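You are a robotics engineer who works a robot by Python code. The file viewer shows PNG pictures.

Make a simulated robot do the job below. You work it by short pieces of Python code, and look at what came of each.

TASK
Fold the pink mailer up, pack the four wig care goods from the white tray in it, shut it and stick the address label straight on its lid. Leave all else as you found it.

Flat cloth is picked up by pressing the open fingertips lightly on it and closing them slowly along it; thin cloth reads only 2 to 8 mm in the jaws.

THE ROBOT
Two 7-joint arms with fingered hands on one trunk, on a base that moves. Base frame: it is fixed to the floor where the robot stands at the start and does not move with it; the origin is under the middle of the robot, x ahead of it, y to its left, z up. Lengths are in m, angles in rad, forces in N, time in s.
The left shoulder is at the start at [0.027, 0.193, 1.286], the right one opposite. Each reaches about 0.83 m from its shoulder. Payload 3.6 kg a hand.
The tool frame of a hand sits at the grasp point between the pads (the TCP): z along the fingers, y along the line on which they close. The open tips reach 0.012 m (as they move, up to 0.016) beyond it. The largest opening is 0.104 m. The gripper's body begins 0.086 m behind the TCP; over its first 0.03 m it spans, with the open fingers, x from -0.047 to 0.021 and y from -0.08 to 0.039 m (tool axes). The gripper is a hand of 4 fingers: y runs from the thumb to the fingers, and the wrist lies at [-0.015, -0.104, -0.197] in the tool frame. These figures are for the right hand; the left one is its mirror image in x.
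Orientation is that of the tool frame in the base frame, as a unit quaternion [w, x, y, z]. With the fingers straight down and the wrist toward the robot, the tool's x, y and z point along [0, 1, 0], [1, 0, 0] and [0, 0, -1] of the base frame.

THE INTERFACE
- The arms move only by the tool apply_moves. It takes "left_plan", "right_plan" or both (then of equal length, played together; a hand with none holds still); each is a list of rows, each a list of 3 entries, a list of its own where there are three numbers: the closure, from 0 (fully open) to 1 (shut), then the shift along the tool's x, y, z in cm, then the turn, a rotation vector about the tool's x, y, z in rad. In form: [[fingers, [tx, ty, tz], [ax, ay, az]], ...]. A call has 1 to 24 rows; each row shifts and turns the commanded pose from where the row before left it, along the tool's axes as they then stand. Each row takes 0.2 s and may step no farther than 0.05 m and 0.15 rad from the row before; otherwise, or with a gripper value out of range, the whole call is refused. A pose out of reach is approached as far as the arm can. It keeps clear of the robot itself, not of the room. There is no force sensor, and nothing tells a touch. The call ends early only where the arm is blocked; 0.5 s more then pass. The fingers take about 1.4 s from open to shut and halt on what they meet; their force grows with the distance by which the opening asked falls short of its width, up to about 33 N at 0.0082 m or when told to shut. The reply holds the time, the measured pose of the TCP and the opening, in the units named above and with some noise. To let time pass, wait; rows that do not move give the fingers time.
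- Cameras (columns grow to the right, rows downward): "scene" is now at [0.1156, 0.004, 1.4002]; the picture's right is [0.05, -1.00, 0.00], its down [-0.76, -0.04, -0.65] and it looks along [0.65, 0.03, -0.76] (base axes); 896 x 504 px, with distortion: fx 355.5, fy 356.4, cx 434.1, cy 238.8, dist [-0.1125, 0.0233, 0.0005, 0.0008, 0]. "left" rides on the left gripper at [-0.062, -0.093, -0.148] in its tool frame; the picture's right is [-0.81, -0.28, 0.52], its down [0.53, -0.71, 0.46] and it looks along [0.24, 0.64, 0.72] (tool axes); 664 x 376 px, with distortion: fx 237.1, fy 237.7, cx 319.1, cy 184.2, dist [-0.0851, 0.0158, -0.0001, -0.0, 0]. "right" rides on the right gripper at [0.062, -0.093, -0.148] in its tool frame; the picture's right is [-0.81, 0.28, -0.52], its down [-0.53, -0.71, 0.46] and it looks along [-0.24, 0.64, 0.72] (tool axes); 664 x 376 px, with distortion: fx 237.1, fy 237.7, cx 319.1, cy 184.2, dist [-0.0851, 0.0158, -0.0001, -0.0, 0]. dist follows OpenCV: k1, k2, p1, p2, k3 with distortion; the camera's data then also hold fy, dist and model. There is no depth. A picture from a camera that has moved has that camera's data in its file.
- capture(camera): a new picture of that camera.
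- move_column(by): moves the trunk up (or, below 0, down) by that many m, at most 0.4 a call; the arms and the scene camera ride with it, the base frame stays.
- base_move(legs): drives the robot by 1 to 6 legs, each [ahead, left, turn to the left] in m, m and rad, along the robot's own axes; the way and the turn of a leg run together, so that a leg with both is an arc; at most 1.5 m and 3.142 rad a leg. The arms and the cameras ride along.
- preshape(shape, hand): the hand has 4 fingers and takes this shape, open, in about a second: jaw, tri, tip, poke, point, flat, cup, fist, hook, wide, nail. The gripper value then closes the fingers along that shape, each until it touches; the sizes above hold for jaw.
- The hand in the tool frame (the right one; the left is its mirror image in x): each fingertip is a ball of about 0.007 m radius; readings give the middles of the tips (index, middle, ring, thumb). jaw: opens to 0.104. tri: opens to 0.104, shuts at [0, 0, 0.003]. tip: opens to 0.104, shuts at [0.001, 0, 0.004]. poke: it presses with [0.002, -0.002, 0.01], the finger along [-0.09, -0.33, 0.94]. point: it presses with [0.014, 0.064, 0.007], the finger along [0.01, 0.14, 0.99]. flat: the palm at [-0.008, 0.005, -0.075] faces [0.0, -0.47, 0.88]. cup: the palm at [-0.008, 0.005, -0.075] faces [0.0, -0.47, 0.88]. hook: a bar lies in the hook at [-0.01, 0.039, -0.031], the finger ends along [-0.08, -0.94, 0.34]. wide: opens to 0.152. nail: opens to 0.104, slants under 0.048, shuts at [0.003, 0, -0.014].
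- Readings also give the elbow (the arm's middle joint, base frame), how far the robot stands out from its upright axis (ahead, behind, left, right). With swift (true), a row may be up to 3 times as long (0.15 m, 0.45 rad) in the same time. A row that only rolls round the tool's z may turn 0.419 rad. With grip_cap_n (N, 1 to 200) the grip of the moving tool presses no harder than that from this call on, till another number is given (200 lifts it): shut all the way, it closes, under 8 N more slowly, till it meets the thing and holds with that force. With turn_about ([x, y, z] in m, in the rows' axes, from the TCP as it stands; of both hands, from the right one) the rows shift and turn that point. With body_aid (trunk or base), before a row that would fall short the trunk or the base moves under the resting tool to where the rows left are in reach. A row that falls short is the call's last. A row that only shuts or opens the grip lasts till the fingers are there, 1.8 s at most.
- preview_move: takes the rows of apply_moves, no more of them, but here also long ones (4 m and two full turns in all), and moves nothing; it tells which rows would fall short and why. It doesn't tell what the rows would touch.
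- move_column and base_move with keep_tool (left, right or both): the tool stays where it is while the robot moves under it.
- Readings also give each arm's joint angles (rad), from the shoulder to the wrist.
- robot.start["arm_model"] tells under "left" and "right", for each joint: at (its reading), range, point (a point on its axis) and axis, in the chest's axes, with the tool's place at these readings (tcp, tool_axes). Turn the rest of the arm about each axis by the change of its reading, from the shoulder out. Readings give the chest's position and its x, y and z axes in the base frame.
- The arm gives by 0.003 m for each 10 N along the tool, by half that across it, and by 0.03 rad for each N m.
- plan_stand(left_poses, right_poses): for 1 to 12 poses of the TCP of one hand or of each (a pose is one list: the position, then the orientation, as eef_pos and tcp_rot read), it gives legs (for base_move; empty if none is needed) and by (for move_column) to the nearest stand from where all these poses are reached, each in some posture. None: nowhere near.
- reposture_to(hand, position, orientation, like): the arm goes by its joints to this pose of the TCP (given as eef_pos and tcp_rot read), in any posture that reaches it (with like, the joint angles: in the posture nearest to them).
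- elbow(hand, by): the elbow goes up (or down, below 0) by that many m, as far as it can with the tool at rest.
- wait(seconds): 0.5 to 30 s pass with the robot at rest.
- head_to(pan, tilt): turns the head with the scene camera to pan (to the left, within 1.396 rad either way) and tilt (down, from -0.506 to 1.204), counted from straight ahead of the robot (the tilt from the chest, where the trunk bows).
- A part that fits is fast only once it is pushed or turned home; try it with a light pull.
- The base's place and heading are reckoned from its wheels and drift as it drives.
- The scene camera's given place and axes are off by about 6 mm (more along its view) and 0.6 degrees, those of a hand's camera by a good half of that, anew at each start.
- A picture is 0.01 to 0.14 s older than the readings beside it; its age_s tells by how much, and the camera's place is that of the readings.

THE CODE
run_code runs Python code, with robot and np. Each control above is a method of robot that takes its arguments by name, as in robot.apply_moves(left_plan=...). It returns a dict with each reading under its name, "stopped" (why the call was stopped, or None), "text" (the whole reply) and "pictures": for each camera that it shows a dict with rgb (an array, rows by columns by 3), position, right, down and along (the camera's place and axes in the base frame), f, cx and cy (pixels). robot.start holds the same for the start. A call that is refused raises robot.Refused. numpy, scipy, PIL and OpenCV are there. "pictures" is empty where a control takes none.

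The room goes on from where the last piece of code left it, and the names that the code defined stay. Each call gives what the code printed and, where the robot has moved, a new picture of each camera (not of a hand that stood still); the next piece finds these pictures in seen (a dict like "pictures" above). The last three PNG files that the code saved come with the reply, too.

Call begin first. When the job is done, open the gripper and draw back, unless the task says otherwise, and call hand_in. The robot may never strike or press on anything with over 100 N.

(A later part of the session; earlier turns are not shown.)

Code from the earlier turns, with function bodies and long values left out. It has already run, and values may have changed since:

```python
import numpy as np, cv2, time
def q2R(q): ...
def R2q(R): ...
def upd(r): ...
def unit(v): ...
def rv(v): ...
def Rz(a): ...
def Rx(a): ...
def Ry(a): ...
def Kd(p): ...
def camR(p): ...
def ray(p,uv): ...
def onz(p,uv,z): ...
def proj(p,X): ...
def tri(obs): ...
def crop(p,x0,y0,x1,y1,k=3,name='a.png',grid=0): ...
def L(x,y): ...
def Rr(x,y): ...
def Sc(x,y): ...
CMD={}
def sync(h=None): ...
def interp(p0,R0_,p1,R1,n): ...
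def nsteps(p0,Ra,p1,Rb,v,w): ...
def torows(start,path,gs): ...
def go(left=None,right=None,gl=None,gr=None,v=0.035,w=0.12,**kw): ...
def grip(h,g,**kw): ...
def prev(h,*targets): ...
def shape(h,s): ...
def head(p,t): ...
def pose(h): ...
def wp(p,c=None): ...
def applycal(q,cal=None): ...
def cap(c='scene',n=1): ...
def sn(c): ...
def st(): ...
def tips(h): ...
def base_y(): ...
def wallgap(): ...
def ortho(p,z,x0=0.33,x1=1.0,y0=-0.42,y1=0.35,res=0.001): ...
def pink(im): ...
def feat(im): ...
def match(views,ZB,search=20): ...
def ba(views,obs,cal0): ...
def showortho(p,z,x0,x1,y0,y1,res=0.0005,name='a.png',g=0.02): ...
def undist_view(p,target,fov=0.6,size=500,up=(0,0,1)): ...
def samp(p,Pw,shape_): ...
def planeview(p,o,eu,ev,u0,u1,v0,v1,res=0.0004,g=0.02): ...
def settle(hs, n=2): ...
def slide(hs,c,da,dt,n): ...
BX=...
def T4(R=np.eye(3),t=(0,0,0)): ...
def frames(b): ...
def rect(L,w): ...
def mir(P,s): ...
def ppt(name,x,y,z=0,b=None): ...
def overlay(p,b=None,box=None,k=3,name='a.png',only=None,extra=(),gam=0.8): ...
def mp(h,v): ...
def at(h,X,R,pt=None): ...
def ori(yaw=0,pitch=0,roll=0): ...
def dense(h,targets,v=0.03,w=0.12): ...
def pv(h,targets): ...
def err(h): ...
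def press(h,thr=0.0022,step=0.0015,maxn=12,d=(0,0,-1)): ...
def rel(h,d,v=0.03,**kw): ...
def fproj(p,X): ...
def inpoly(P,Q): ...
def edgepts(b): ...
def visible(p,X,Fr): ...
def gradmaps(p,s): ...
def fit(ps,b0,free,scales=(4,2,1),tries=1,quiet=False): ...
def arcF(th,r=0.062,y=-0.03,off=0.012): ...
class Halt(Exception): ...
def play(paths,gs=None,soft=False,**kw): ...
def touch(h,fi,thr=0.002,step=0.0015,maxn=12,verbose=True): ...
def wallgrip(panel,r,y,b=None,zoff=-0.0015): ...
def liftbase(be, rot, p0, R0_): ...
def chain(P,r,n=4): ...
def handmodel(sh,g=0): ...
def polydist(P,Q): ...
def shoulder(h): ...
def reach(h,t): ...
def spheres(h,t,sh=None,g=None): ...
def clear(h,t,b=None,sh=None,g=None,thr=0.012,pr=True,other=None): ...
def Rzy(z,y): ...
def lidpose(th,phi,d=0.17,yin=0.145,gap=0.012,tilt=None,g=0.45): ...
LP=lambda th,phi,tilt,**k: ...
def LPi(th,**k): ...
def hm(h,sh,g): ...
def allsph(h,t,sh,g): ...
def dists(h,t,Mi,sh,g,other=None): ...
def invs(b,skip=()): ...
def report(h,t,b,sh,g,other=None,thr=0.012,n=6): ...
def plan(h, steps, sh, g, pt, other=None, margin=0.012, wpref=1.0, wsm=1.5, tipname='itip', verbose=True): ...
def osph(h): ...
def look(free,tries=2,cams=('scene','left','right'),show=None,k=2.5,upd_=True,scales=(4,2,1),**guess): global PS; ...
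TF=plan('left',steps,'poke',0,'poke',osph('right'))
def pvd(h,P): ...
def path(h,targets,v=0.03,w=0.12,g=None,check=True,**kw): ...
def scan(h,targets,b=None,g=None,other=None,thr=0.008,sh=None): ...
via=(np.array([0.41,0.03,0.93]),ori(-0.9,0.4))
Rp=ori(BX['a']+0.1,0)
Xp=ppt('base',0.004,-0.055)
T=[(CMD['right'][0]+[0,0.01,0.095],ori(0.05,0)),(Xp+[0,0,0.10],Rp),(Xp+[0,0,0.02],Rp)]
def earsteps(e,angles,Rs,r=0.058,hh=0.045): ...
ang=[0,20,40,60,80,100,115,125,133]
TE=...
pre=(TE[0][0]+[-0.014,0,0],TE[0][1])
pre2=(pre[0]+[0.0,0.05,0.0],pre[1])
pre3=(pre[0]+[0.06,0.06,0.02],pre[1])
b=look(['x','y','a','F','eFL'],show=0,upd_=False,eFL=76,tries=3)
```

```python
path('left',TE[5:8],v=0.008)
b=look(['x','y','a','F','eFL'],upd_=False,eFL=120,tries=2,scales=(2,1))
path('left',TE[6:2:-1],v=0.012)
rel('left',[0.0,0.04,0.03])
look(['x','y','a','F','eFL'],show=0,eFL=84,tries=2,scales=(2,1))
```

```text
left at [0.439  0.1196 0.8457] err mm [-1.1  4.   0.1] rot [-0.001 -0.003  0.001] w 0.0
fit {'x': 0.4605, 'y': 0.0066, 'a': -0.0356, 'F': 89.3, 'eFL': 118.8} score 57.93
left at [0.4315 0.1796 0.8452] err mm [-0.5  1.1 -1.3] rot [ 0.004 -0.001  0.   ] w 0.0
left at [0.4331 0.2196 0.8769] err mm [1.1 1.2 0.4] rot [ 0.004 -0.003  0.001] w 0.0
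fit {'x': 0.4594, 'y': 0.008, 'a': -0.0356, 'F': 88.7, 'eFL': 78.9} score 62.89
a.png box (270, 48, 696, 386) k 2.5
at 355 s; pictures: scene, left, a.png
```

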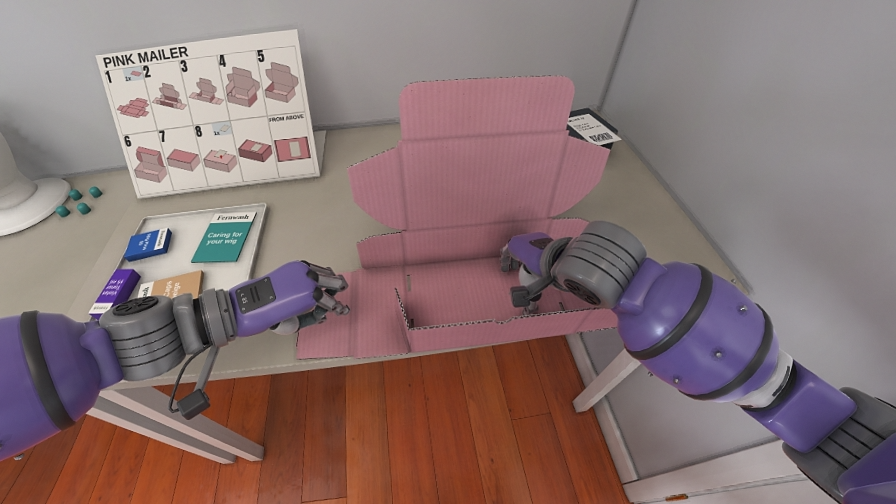

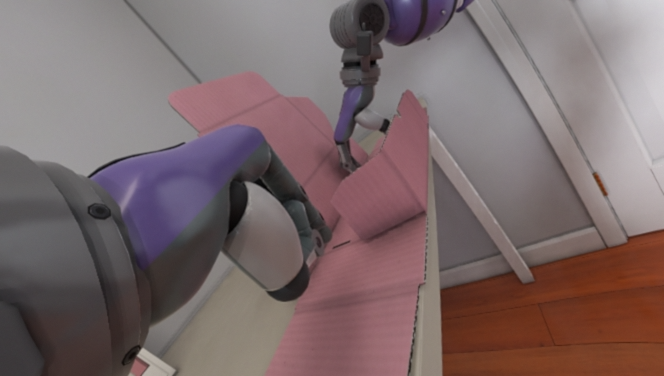

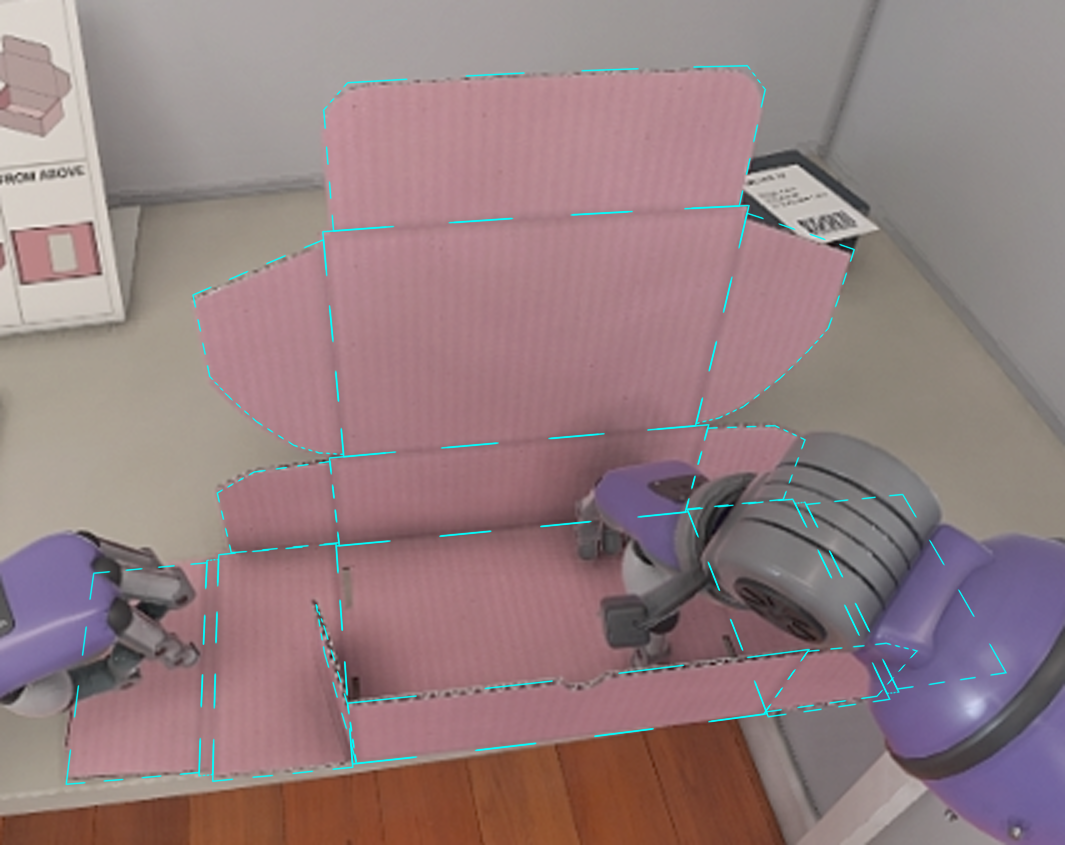

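```python
path('left',TE[4:5]); path('left',TE[5:9],v=0.008); path('left',TE[7:2:-1],v=0.012)
rel('left',[0.0,0.06,0.03])
look(['x','y','a','F','eFL','B'],eFL=84,tries=1,scales=(2,1))
ang=[0,20,40,60,80,100,115,125,133]
TE=plan('left',earsteps('eBL',ang,[ori(np.interp(a,[0,130],[-1.6,-1.2]),np.interp(a,[0,130],[0.7,0.6])) for a in ang],r=0.06,hh=0.045),'poke',0,'poke',osph('right'))
pre=(TE[0][0]+[0.014,0,0],TE[0][1]); pre2=(pre[0]+[0.0,0.05,0.0],pre[1]); 
scan('left',[pre2,pre]); pvd('left',dense('left',[pre2,pre]+TE))
```

```text
left at [0.4423 0.1623 0.8469] err mm [0.  1.8 1. ] rot [0.003 0.004 0.002] w 0.0
left at [0.4352 0.1106 0.8475] err mm [-0.8  2.1  1.7] rot [0.003 0.003 0.003] w 0.0
left at [0.4316 0.1815 0.8486] err mm [-0.4  3.   2.1] rot [0.008 0.002 0.002] w 0.0
left at [0.4294 0.2412 0.8767] err mm [-2.6  2.7  0.2] rot [0.006 0.002 0.002] w 0.0
fit {'x': 0.4637, 'y': 0.0091, 'a': -0.0358, 'F': 85.0, 'eFL': 86.3, 'B': 84.9} score 64.93
[0.564 0.196 0.846] z [-0.16 -0.57 -0.81] y [ 0.29 -0.81  0.51] reach 0.57 itip-eBL:0 i-eBL:2 ttip-eBL:7
[0.543 0.197 0.847] z [-0.15 -0.62 -0.77] y [ 0.27 -0.77  0.57] reach 0.56 itip-eBL:0 i-eBL:3 ttip-eBL:11
[0.523 0.191 0.849] z [-0.1  -0.66 -0.75] y [ 0.26 -0.74  0.62] reach 0.54 itip-eBL:0 i-eBL:3
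[0.506 0.178 0.85 ] z [-0.03 -0.68 -0.74] y [ 0.25 -0.72  0.65] reach 0.51 itip-eBL:0 i-eBL:4
[0.495 0.16  0.851] z [ 0.05 -0.67 -0.74] y [ 0.25 -0.71  0.66] reach 0.49 itip-eBL:-0 i-eBL:4
[0.49  0.139 0.852] z [ 0.12 -0.65 -0.75] y [ 0.26 -0.71  0.66] reach 0.47 itip-eBL:-0 i-eBL:4 m-eBL:9
[0.492 0.123 0.852] z [ 0.09 -0.65 -0.76] y [ 0.2  -0.73  0.65] reach 0.48 itip-eBL:-0 i-eBL:4 m-eBL:7 ttip-eFL:9 r-eBL:11
[0.495 0.113 0.851] z [ 0.1  -0.64 -0.76] y [ 0.17 -0.74  0.65] reach 0.48 itip-eBL:-0 i-eBL:4 m-eBL:6 r-eBL:7 t-eFL:10 ttip-eFL:11
[0.499 0.105 0.851] z [ 0.14 -0.63 -0.76] y [ 0.17 -0.74  0.65] reach 0.48 itip-eBL:-0 i-eBL:4 m-eBL:5 r-eBL:6 t-eFL:11
scan left n 14 reach 0.40..0.59 {}
at 361 s; pictures: scene, left
```

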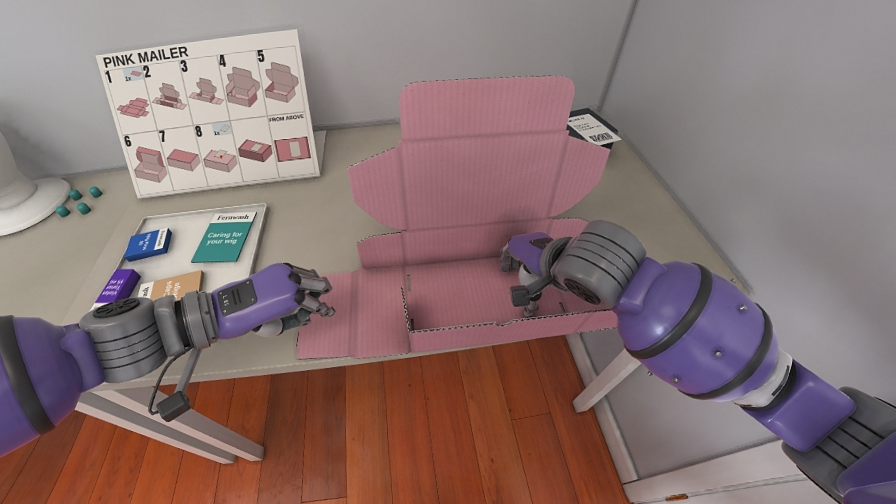

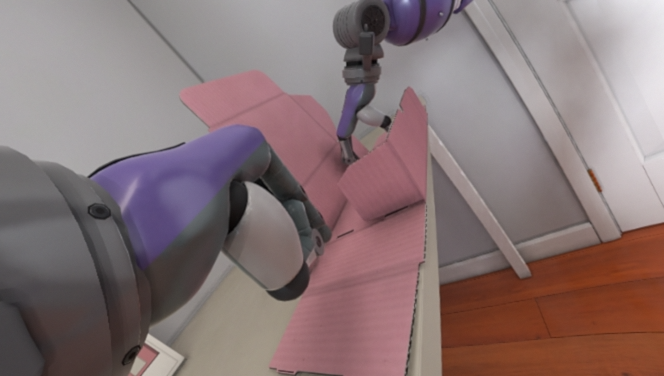

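```python
sh=np.array([-0.0015,0,0]); TE=[(p+sh,R) for p,R in TE]; BX['x']-=0.0015
pre=(TE[0][0]+[0.010,0,0],TE[0][1]); pre2=(pre[0]+[0.0,0.045,0.003],pre[1]); 
path('left',[(pre2[0]+[-0.04,0.02,0.01],pre2[1]),pre2]); path('left',[pre],v=0.015); path('left',TE[:8],v=0.008)
b=look(['x','y','a','B','eBL'],upd_=False,eBL=120,tries=2,scales=(2,1),show=0)
```

```text
left at [0.5733 0.2447 0.8487] err mm [ 0.3  3.3 -0.3] rot [0.002 0.005 0.003] w 0.0
left at [0.5737 0.1984 0.8457] err mm [ 0.8  2.1 -0.3] rot [0.002 0.003 0.006] w 0.0
left at [0.4924 0.1153 0.8523] err mm [-1.4  2.3  1. ] rot [ 0.004 -0.001  0.003] w 0.0
fit {'x': 0.4632, 'y': 0.008, 'a': -0.0371, 'B': 85.1, 'eBL': 115.1} score 51.79
a.png box (271, 49, 695, 383) k 2.5
at 369 s; pictures: scene, left, a.png
```

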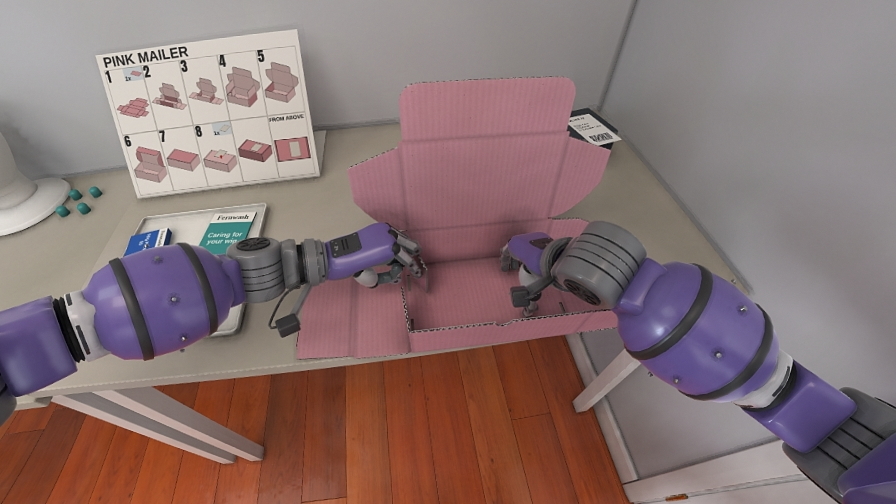

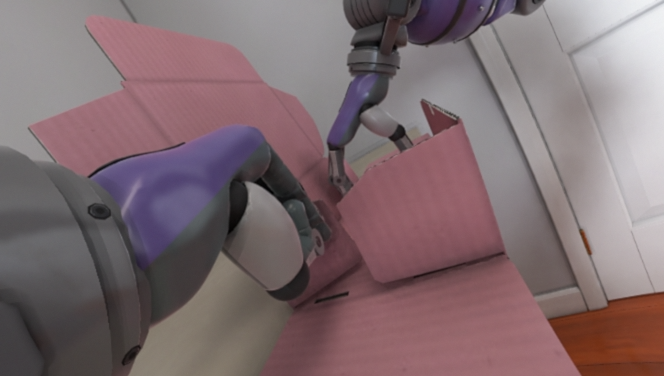

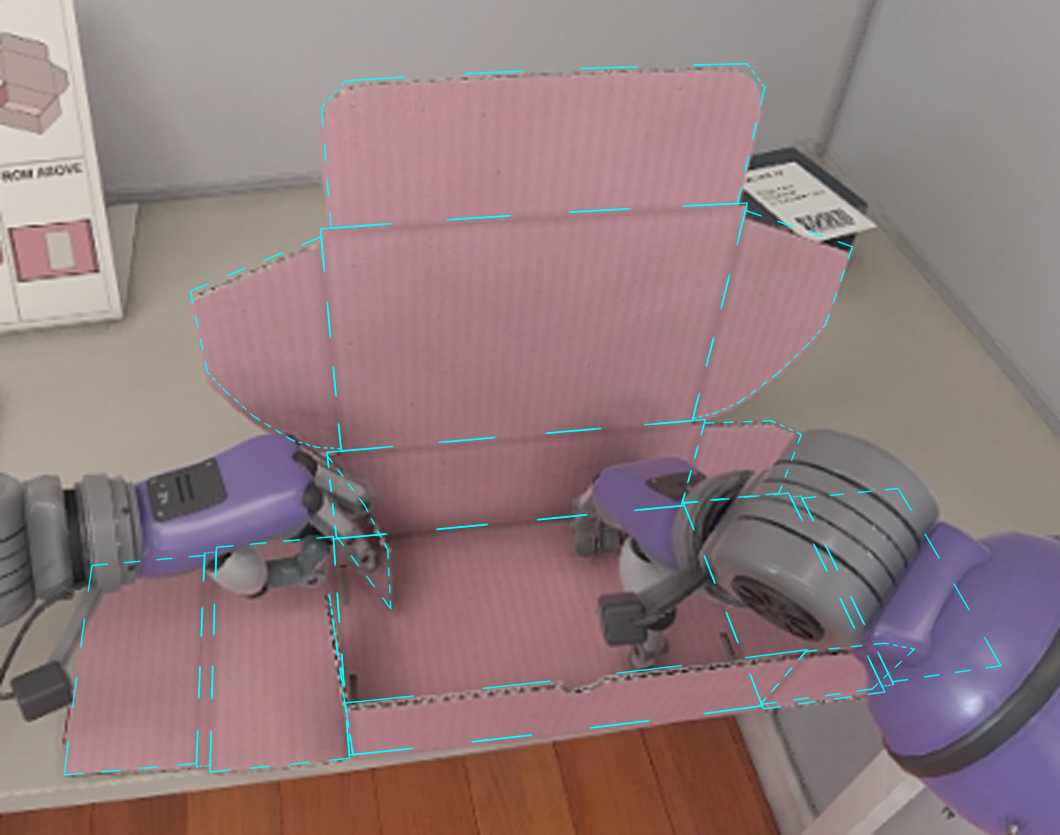

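```python
ex=(TE[8][0]+(TE[8][0]-TE[7][0])*0.4,TE[8][1])
path('left',[TE[8],ex],v=0.006); path('left',TE[7:2:-1],v=0.012)
rel('left',[0.0,0.06,0.04])
look(['x','y','a','F','eFL','B','eBL'],eBL=84,tries=1,scales=(2,1),show=0)
```

```text
left at [0.4983 0.1044 0.8509] err mm [-0.5  2.   0. ] rot [0.003 0.003 0.001] w 0.0
left at [0.5065 0.1804 0.8512] err mm [1.8 2.8 1. ] rot [0.002 0.002 0.002] w 0.0
left at [0.5041 0.2412 0.8904] err mm [-0.7  3.7  0.2] rot [0.003 0.001 0.   ] w 0.0
fit {'x': 0.4615, 'y': 0.0085, 'a': -0.0405, 'F': 85.0, 'eFL': 84.3, 'B': 80.5, 'eBL': 84.7} score 68.57
a.png box (270, 44, 695, 384) k 2.5
at 374 s; pictures: scene, left, a.png
```

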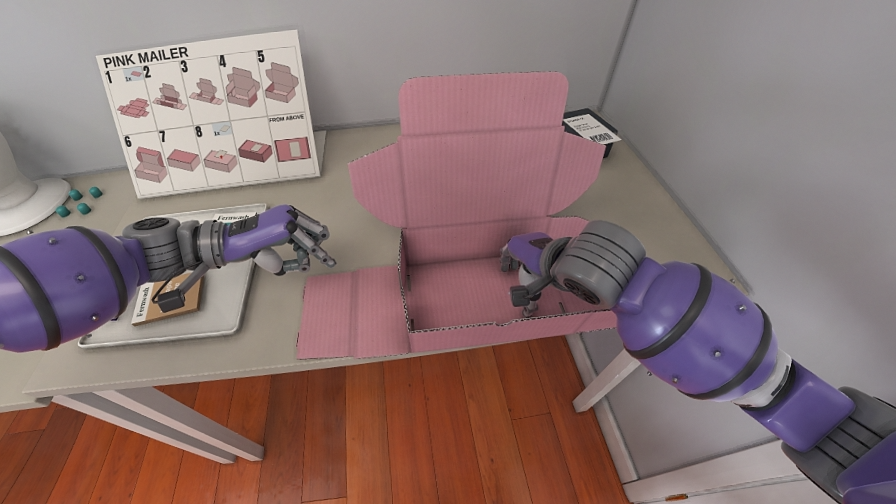

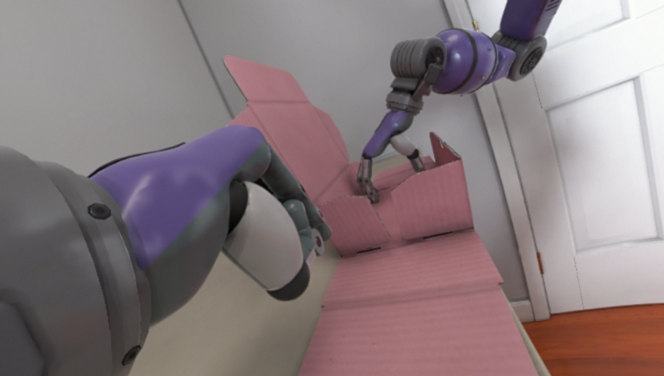

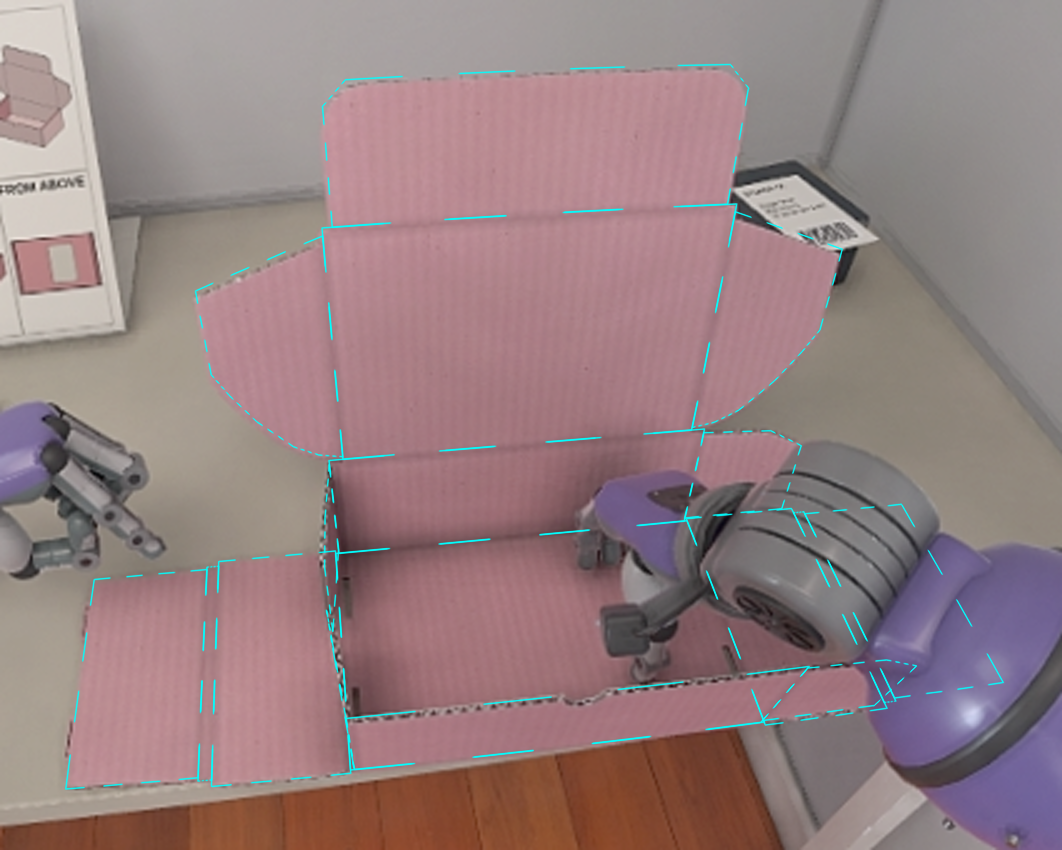

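```python
E=ppt('iL',0.045,-0.075-0.016); print(E, ppt('iL',0.06,0.075))
Rl=ori(-0.3,0.0)
T=[at('left',E+[0,0.01,0.06],Rl),at('left',E+[0,0,0.016],Rl)]
scan('left',T); path('left',T); touch('left',0,thr=0.0015,step=0.001)
c=pose('right')[0].copy(); c[2]=0
rel('left',[-0.006,0,0],v=0.003,quiet=True)
slide(['left','right'],c,0.115,(0,0),10)
rel('left',[0.006,0.0,0.06],v=0.015)
look(['x','y','a'],a=0.06,x=0.456,tries=3,show=0); print(ppt('iL',0.06,0.075),ppt('iL',0.06,-0.075))
```

```text
[0.563  0.2643 0.801 ] [0.3977 0.286  0.801 ]
scan left n 17 reach 0.41..0.49 {}
left at [0.5578 0.2699 0.823 ] err mm [-0.9  2.6  0.9] rot [0.003 0.004 0.003] w 0.0
left touch [(0.8192, 0.6), (0.8187, 1.1), (0.8164, -0.2), (0.8151, -0.5), (0.8146, 0.0), (0.8129, -0.7), (0.8128, 0.2), (0.8115, -0.1), (0.811, 0.4), (0.809, -0.6), (0.8085, -0.1), (0.8065, -1.1)] cmd [0.5586 0.2672 0.8101]
left at [0.5172 0.2773 0.8123] err mm [0.9 2.2 2.2] rot [ 0.003 -0.005  0.003] w 0.0
right at [ 0.4644 -0.0457  0.8161] err mm [1.1 0.9 7.1] rot [-0.003 -0.011 -0.013] w 0.074
left at [0.521  0.2765 0.8678] err mm [-1.3  1.3 -2.3] rot [ 0.004 -0.002  0.004] w 0.0
fit {'x': 0.454, 'y': 0.009, 'a': 0.0399} score 50.71
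a.png box (273, 46, 692, 404) k 2.5
[0.3681 0.2805 0.801 ] [0.518  0.2864 0.801 ]
at 389 s; pictures: scene, right, left, a.png
```

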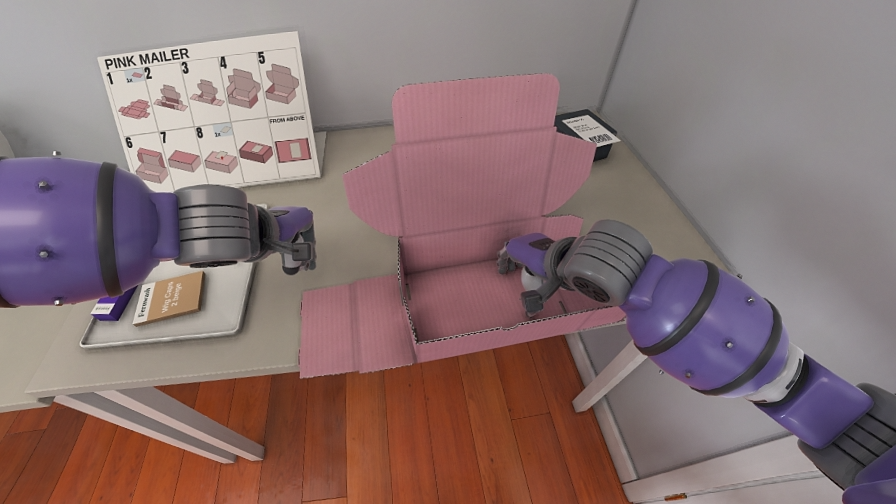

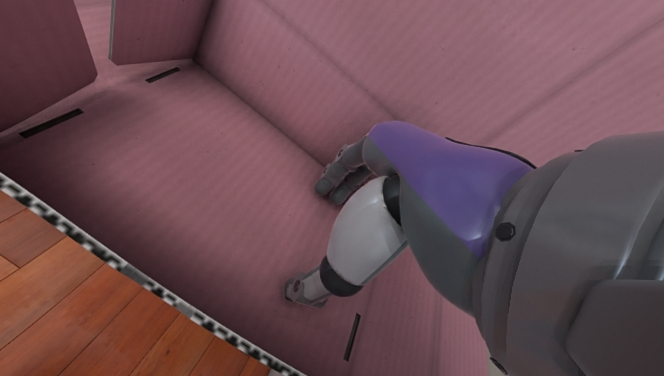

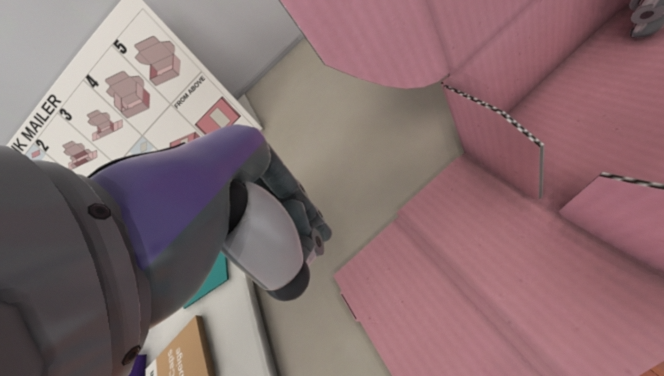

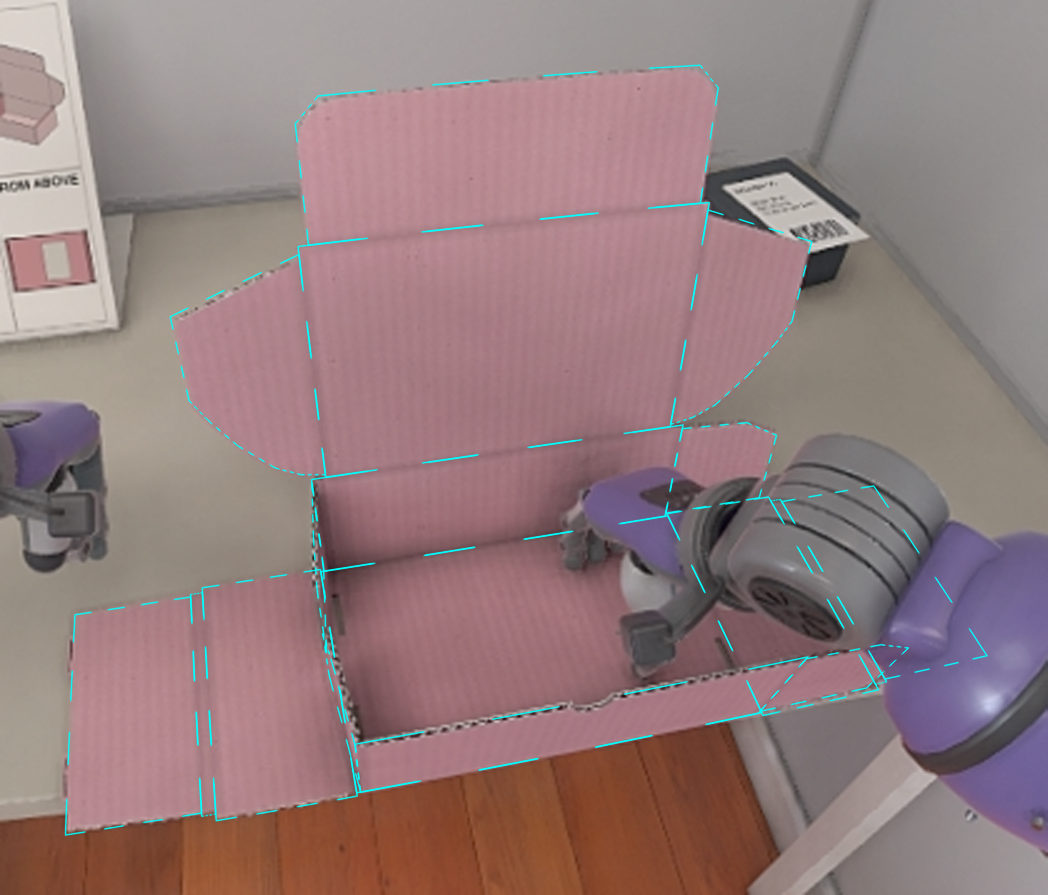

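```python
path('left',[(np.array([0.50,0.30,0.92]),ori(-0.5,0.4))]); shape('left','point')
def sidesteps(k,ss,yl,Rs,r=0.055):
    sg=1 if k=='L' else -1; out=[]
    for s,y,R in zip(ss,yl,Rs):
        b=dict(BX,**{'s'+k:s,'r'+k:s*0.04,'i'+k:s*0.04}); out.append((b,ppt('i'+k,r,sg*y,-0.0105,b),R,['i'+k]))
    return out
ss=[0,4,10,20,35,50,65,78,88]; yl=[0.067,0.067,0.06,0.052,0.045,0.04,0.035,0.03,0.03]
Rs=[ori(np.interp(s,[0,20,88],[-0.3,-0.4,-1.0]),np.interp(s,[0,20,88],[1.15,1.1,0.75])) for s in ss]
TS=plan('left',sidesteps('L',ss,yl,Rs),'point',0,'point',osph('right'),margin=0.008)
pre=(TS[0][0]+[0,0,-0.012],TS[0][1]); pre2=(pre[0]+[-0.035,0,0],pre[1]); pre3=(pre[0]+[-0.035,0.0,0.06],pre[1])
via=(np.array([0.43,0.33,0.87]),ori(-0.6,0.7))
scan('left',[via,pre3,pre2,pre]); pvd('left',dense('left',[via,pre3,pre2,pre]+TS))
```

```text
left at [0.5005 0.3021 0.9197] err mm [ 0.5  2.1 -0.3] rot [ 0.004  0.003 -0.002] w 0.0
[0.374 0.291 0.729] z [ 0.97 -0.23 -0.1 ] y [ 0.09 -0.02  1.  ] reach 0.56 itip-iL:-5 i-iL:-0 itip-table:4
[0.374 0.291 0.739] z [ 0.96 -0.26 -0.11] y [ 0.1  -0.02  0.99] reach 0.55 itip-iL:-5 i-iL:-0 itip-table:4
[0.384 0.288 0.754] z [ 0.94 -0.33 -0.05] y [0.06 0.01 1.  ] reach 0.55 itip-iL:-4 i-iL:-2
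[0.391 0.284 0.78 ] z [ 0.9  -0.42 -0.09] y [0.11 0.   0.99] reach 0.52 itip-iL:-2 i-iL:-0 r-table:8 m-table:10
[0.391 0.274 0.817] z [ 0.8  -0.54 -0.26] y [ 0.25 -0.1   0.96] reach 0.46 itip-iL:-1 i-iL:1
[0.392 0.257 0.851] z [ 0.68 -0.59 -0.43] y [ 0.36 -0.25  0.9 ] reach 0.40 itip-iL:-1 i-iL:3
[0.397 0.233 0.878] z [ 0.56 -0.61 -0.56] y [ 0.4  -0.39  0.83] reach 0.35 itip-iL:-2 i-iL:6
[0.404 0.207 0.894] z [ 0.45 -0.61 -0.65] y [ 0.4  -0.51  0.76] reach 0.34 itip-iL:-2 i-iL:9
[0.407 0.186 0.902] z [ 0.38 -0.6  -0.7 ] y [ 0.39 -0.59  0.71] reach 0.33 itip-iL:-2 i-iL:11
scan left n 24 reach 0.32..0.57 {'table': (4, 'itip', 23), 'iL': (7, 'itip', 23)}
at 392 s; pictures: scene, left
```

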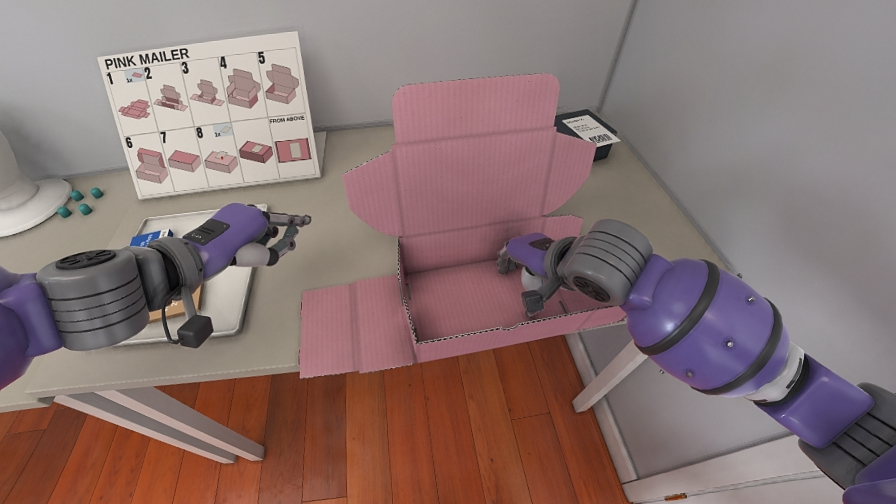

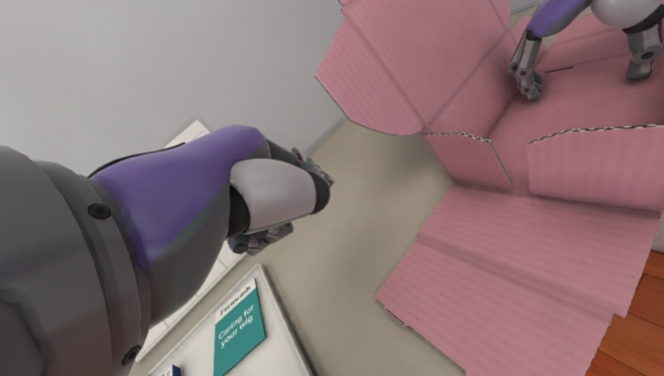

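```python
path('left',[via,pre3,pre2],chunk=8); path('left',[pre],v=0.01); print(tips('left')[0])
path('left',TS[:6],v=0.01,w=0.08)
b=look(['x','y','a','sL','iL'],sL=48,iL=3,rL=2,tries=3,show=0,upd_=False)
```

```text
left at [0.338  0.2936 0.7172] err mm [-0.8  2.6  0.4] rot [ 0.004 -0.002  0.001] w 0.0
left at [0.3731 0.2938 0.7177] err mm [-0.7  2.9  0.9] rot [0.006 0.002 0.004] w 0.0
[0.378  0.2781 0.7764]
left at [0.3921 0.2587 0.8512] err mm [ 0.   1.8 -0. ] rot [ 0.005 -0.     0.002] w 0.0
fit {'x': 0.4567, 'y': 0.007, 'a': 0.042, 'sL': 44.5, 'iL': 14.1} score 64.37
a.png box (296, 43, 693, 387) k 2.5
at 401 s; pictures: scene, left, a.png
```

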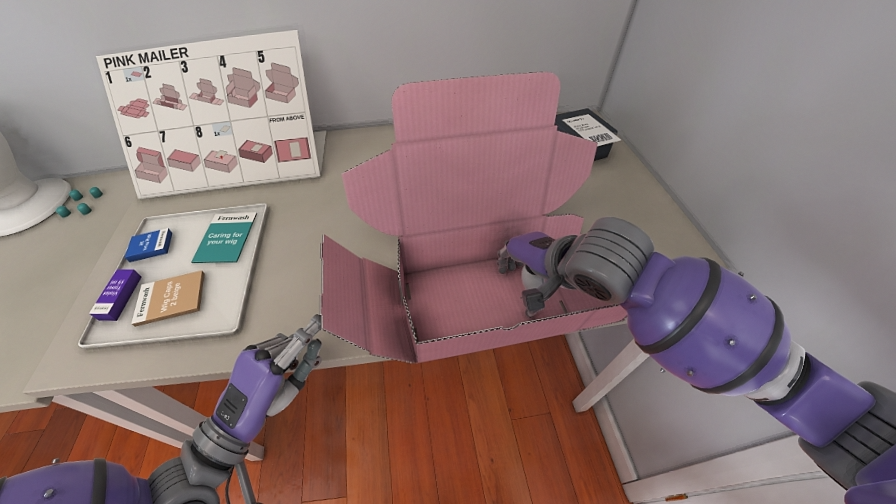

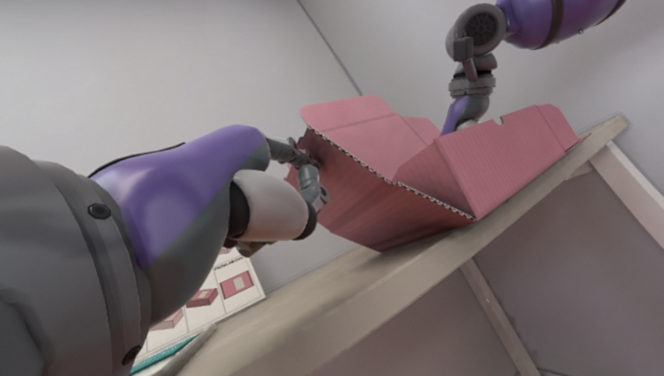

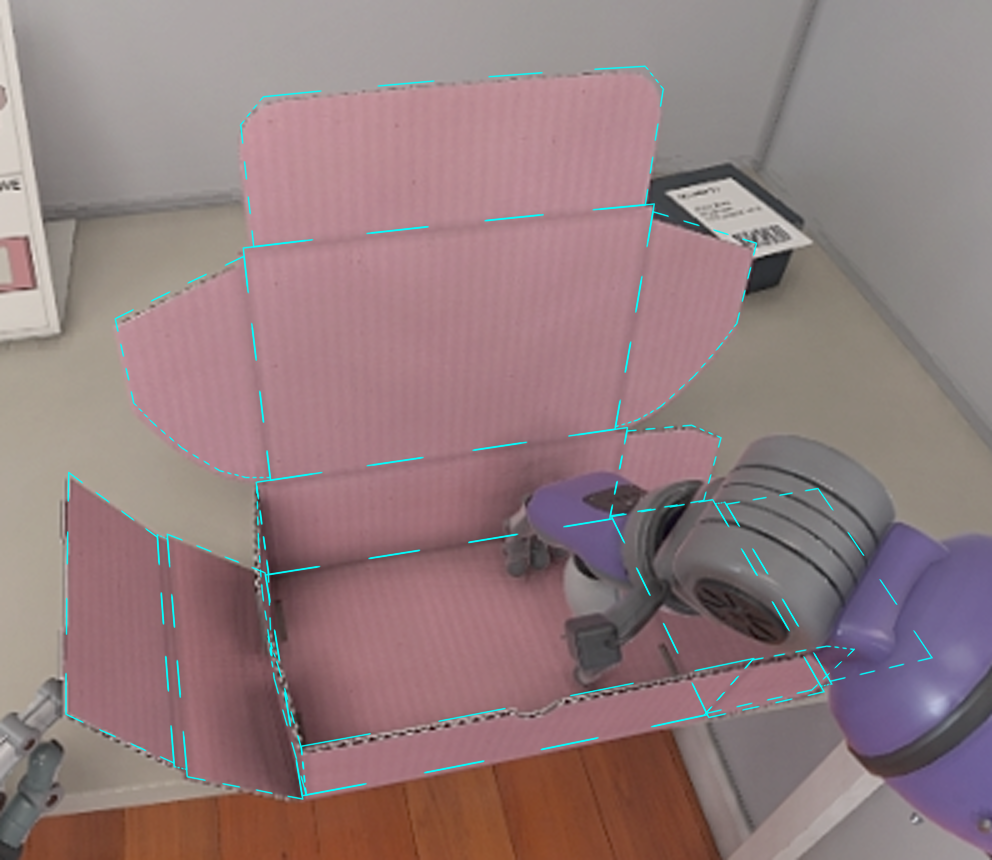

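```python
BX.update(x=0.456,y=0.008,a=0.041)
path('left',TS[6:],v=0.008,w=0.08)
b=look(['x','y','a','sL','iL'],sL=76,iL=22,rL=5,tries=3,show=0,upd_=False)
```

```text
left at [0.4064 0.1875 0.9012] err mm [-0.2  1.8 -0.3] rot [ 0.006 -0.001  0.004] w 0.0963
fit {'x': 0.4548, 'y': 0.0098, 'a': 0.0434, 'sL': 84.1, 'iL': 9.6} score 61.74
a.png box (314, 44, 692, 388) k 2.5
at 403 s; pictures: scene, left, a.png
```

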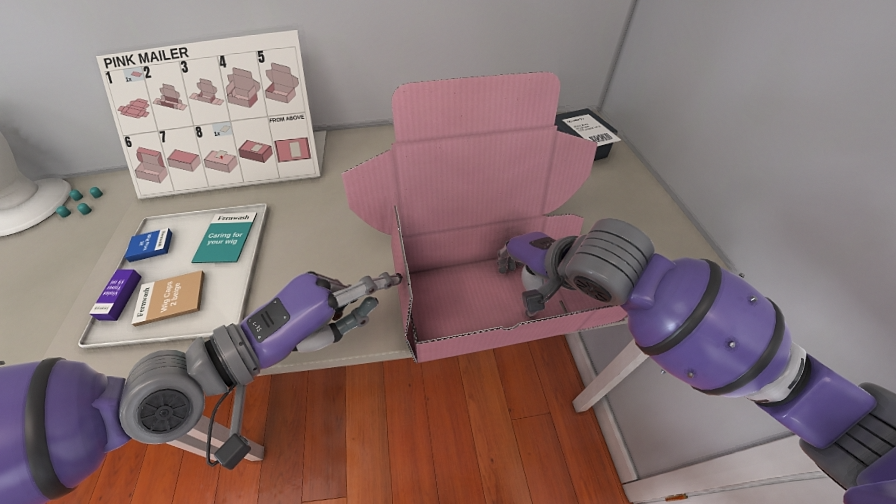

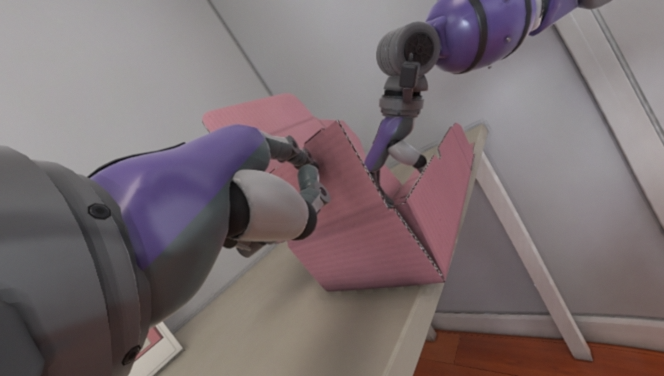

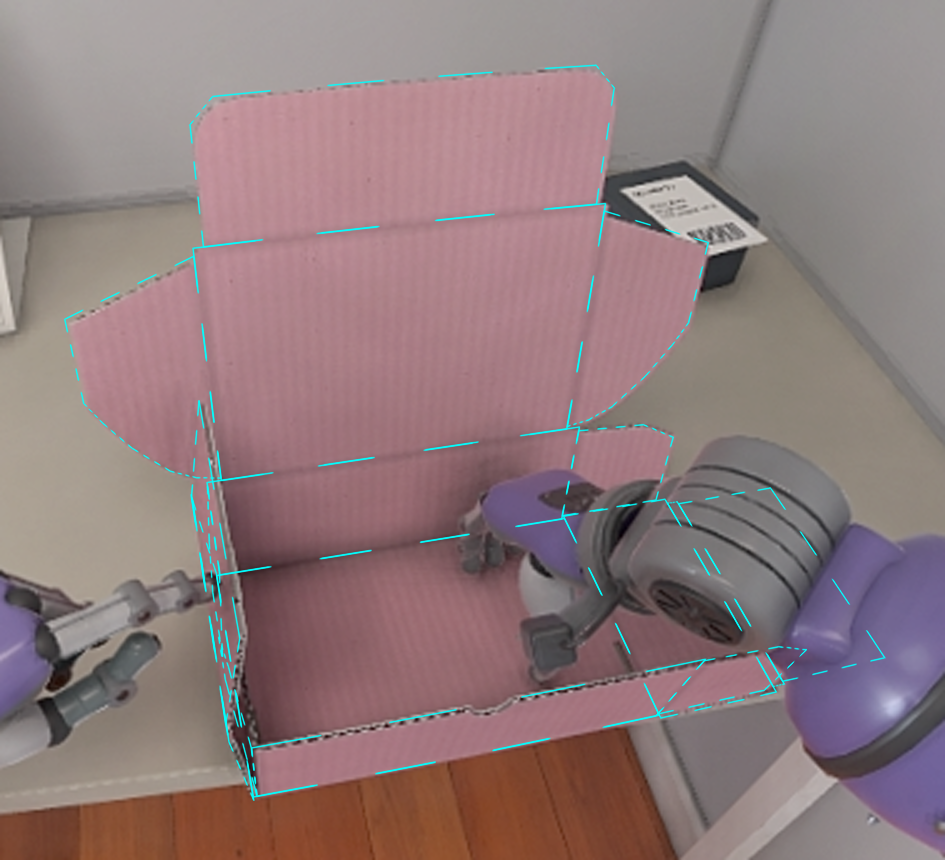

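```python
BX.update(x=0.4555,y=0.009,a=0.042)
def rollsteps(k,als,Rs,r=0.055,yl=0.02,s=90):
    sg=1 if k=='L' else -1; out=[]
    for a,R in zip(als,Rs):
        b=dict(BX,**{'s'+k:s,'r'+k:a/2,'i'+k:a/2}); out.append((b,ppt('i'+k,r,sg*yl,-0.0105,b),R,['i'+k]))
    return out
als=[15,30,45,60,75,90,105]
Rs=[ori(np.interp(a,[15,105],[-1.05,-1.3]),np.interp(a,[15,105],[0.75,0.35])) for a in als]
TR=plan('left',rollsteps('L',als,Rs),'point',0,'point',osph('right'),margin=0.008)
path('left',TR,v=0.008,w=0.08)
b=look(['x','y','a','sL','iL','rL','B'],sL=89,iL=50,rL=50,tries=2,show=0,upd_=False,scales=(2,1))
```

```text
[0.42  0.175 0.903] z [ 0.34 -0.59 -0.73] y [ 0.36 -0.63  0.68] reach 0.34 itip-iL:-2
[0.421 0.162 0.903] z [ 0.29 -0.56 -0.77] y [ 0.36 -0.69  0.63] reach 0.34 itip-iL:-2
[0.423 0.151 0.9  ] z [ 0.25 -0.53 -0.81] y [ 0.35 -0.74  0.58] reach 0.34 itip-iL:-2
[0.425 0.142 0.893] z [ 0.2  -0.48 -0.85] y [ 0.33 -0.78  0.53] reach 0.35 itip-iL:-1
[0.427 0.135 0.884] z [ 0.16 -0.44 -0.88] y [ 0.31 -0.83  0.47] reach 0.36 itip-iL:-1
[0.429 0.131 0.873] z [ 0.13 -0.39 -0.91] y [ 0.28 -0.87  0.41] reach 0.37 itip-iL:-1 ttip-iL:5 ttip-rL:7 m-rL:7 t-iL:7 m-iL:7
[0.43  0.134 0.869] z [ 0.07 -0.21 -0.98] y [ 0.27 -0.94  0.22] reach 0.37 itip-iL:-0 ttip-iL:2 m-rL:3 m-iL:4 t-iL:4 ttip-rL:5
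left at [0.43   0.135  0.8708] err mm [0.  1.3 1.5] rot [0.001 0.001 0.005] w 0.0
fit {'x': 0.4548, 'y': 0.0101, 'a': 0.0413, 'sL': 89.6, 'iL': 7.1, 'rL': 89.5, 'B': 81.9} score 55.66
a.png box (314, 46, 692, 388) k 2.5
at 407 s; pictures: scene, left, a.png
```

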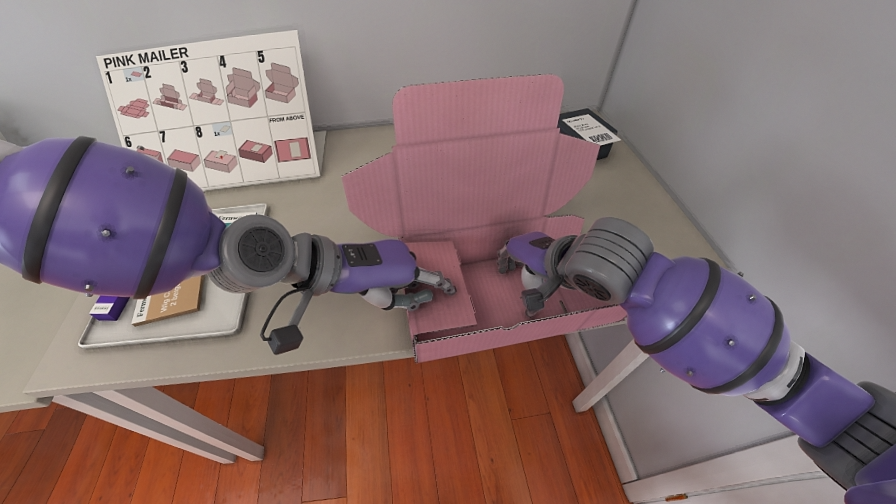

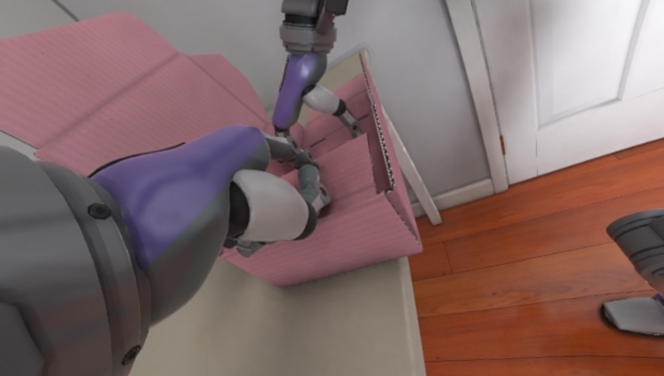

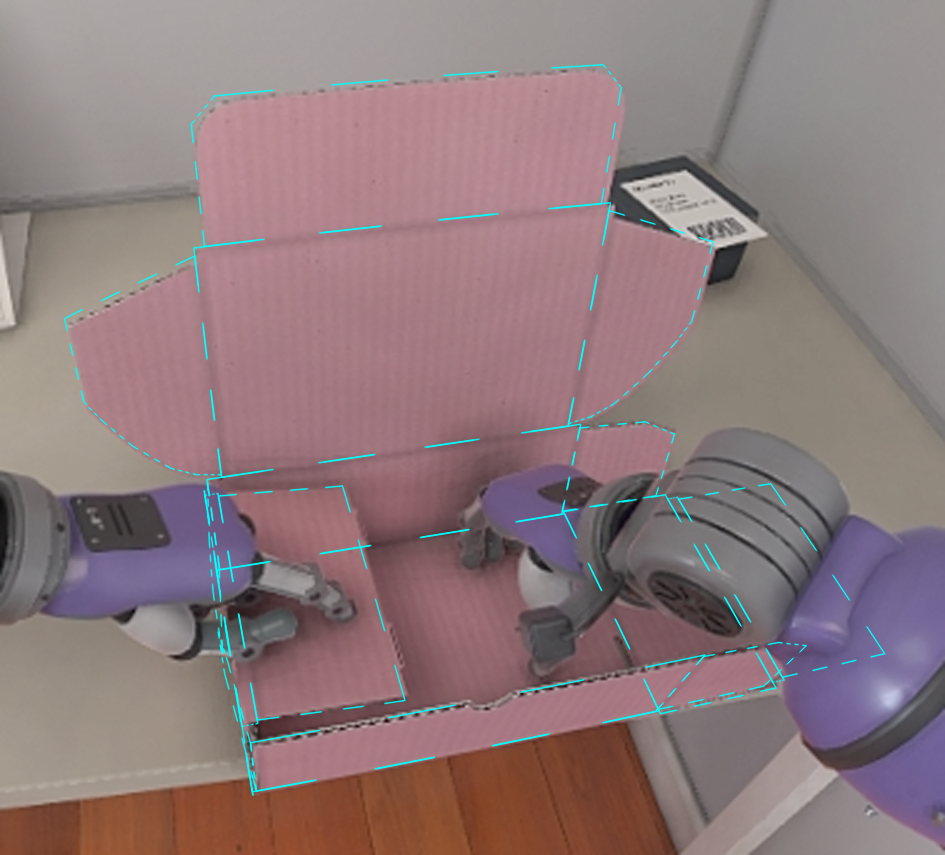

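```python
BX.update(B=82)
path('left',TR[-2::-1]+TS[-1:-3:-1],v=0.012)
path('left',[(np.array([0.45,0.29,0.95]),ori(-1.4,0.6))]); shape('left','jaw')
b=look(['x','y','a','sL','iL','rL','B','F'],sL=60,iL=25,rL=40,tries=4,show=0)
```

```text
left at [0.4053 0.2085 0.8946] err mm [1.5 1.1 0.2] rot [ 0.006 -0.003 -0.001] w 0.0
left at [0.4486 0.2925 0.9497] err mm [-1.4  2.5 -0.3] rot [ 0.002 -0.002  0.002] w 0.0
fit {'x': 0.4577, 'y': 0.0085, 'a': 0.0414, 'sL': 61.7, 'iL': 7.7, 'rL': 47.6, 'B': 83.1, 'F': 84.9} score 63.86
a.png box (315, 46, 692, 386) k 2.5
at 413 s; pictures: scene, left, a.png
```

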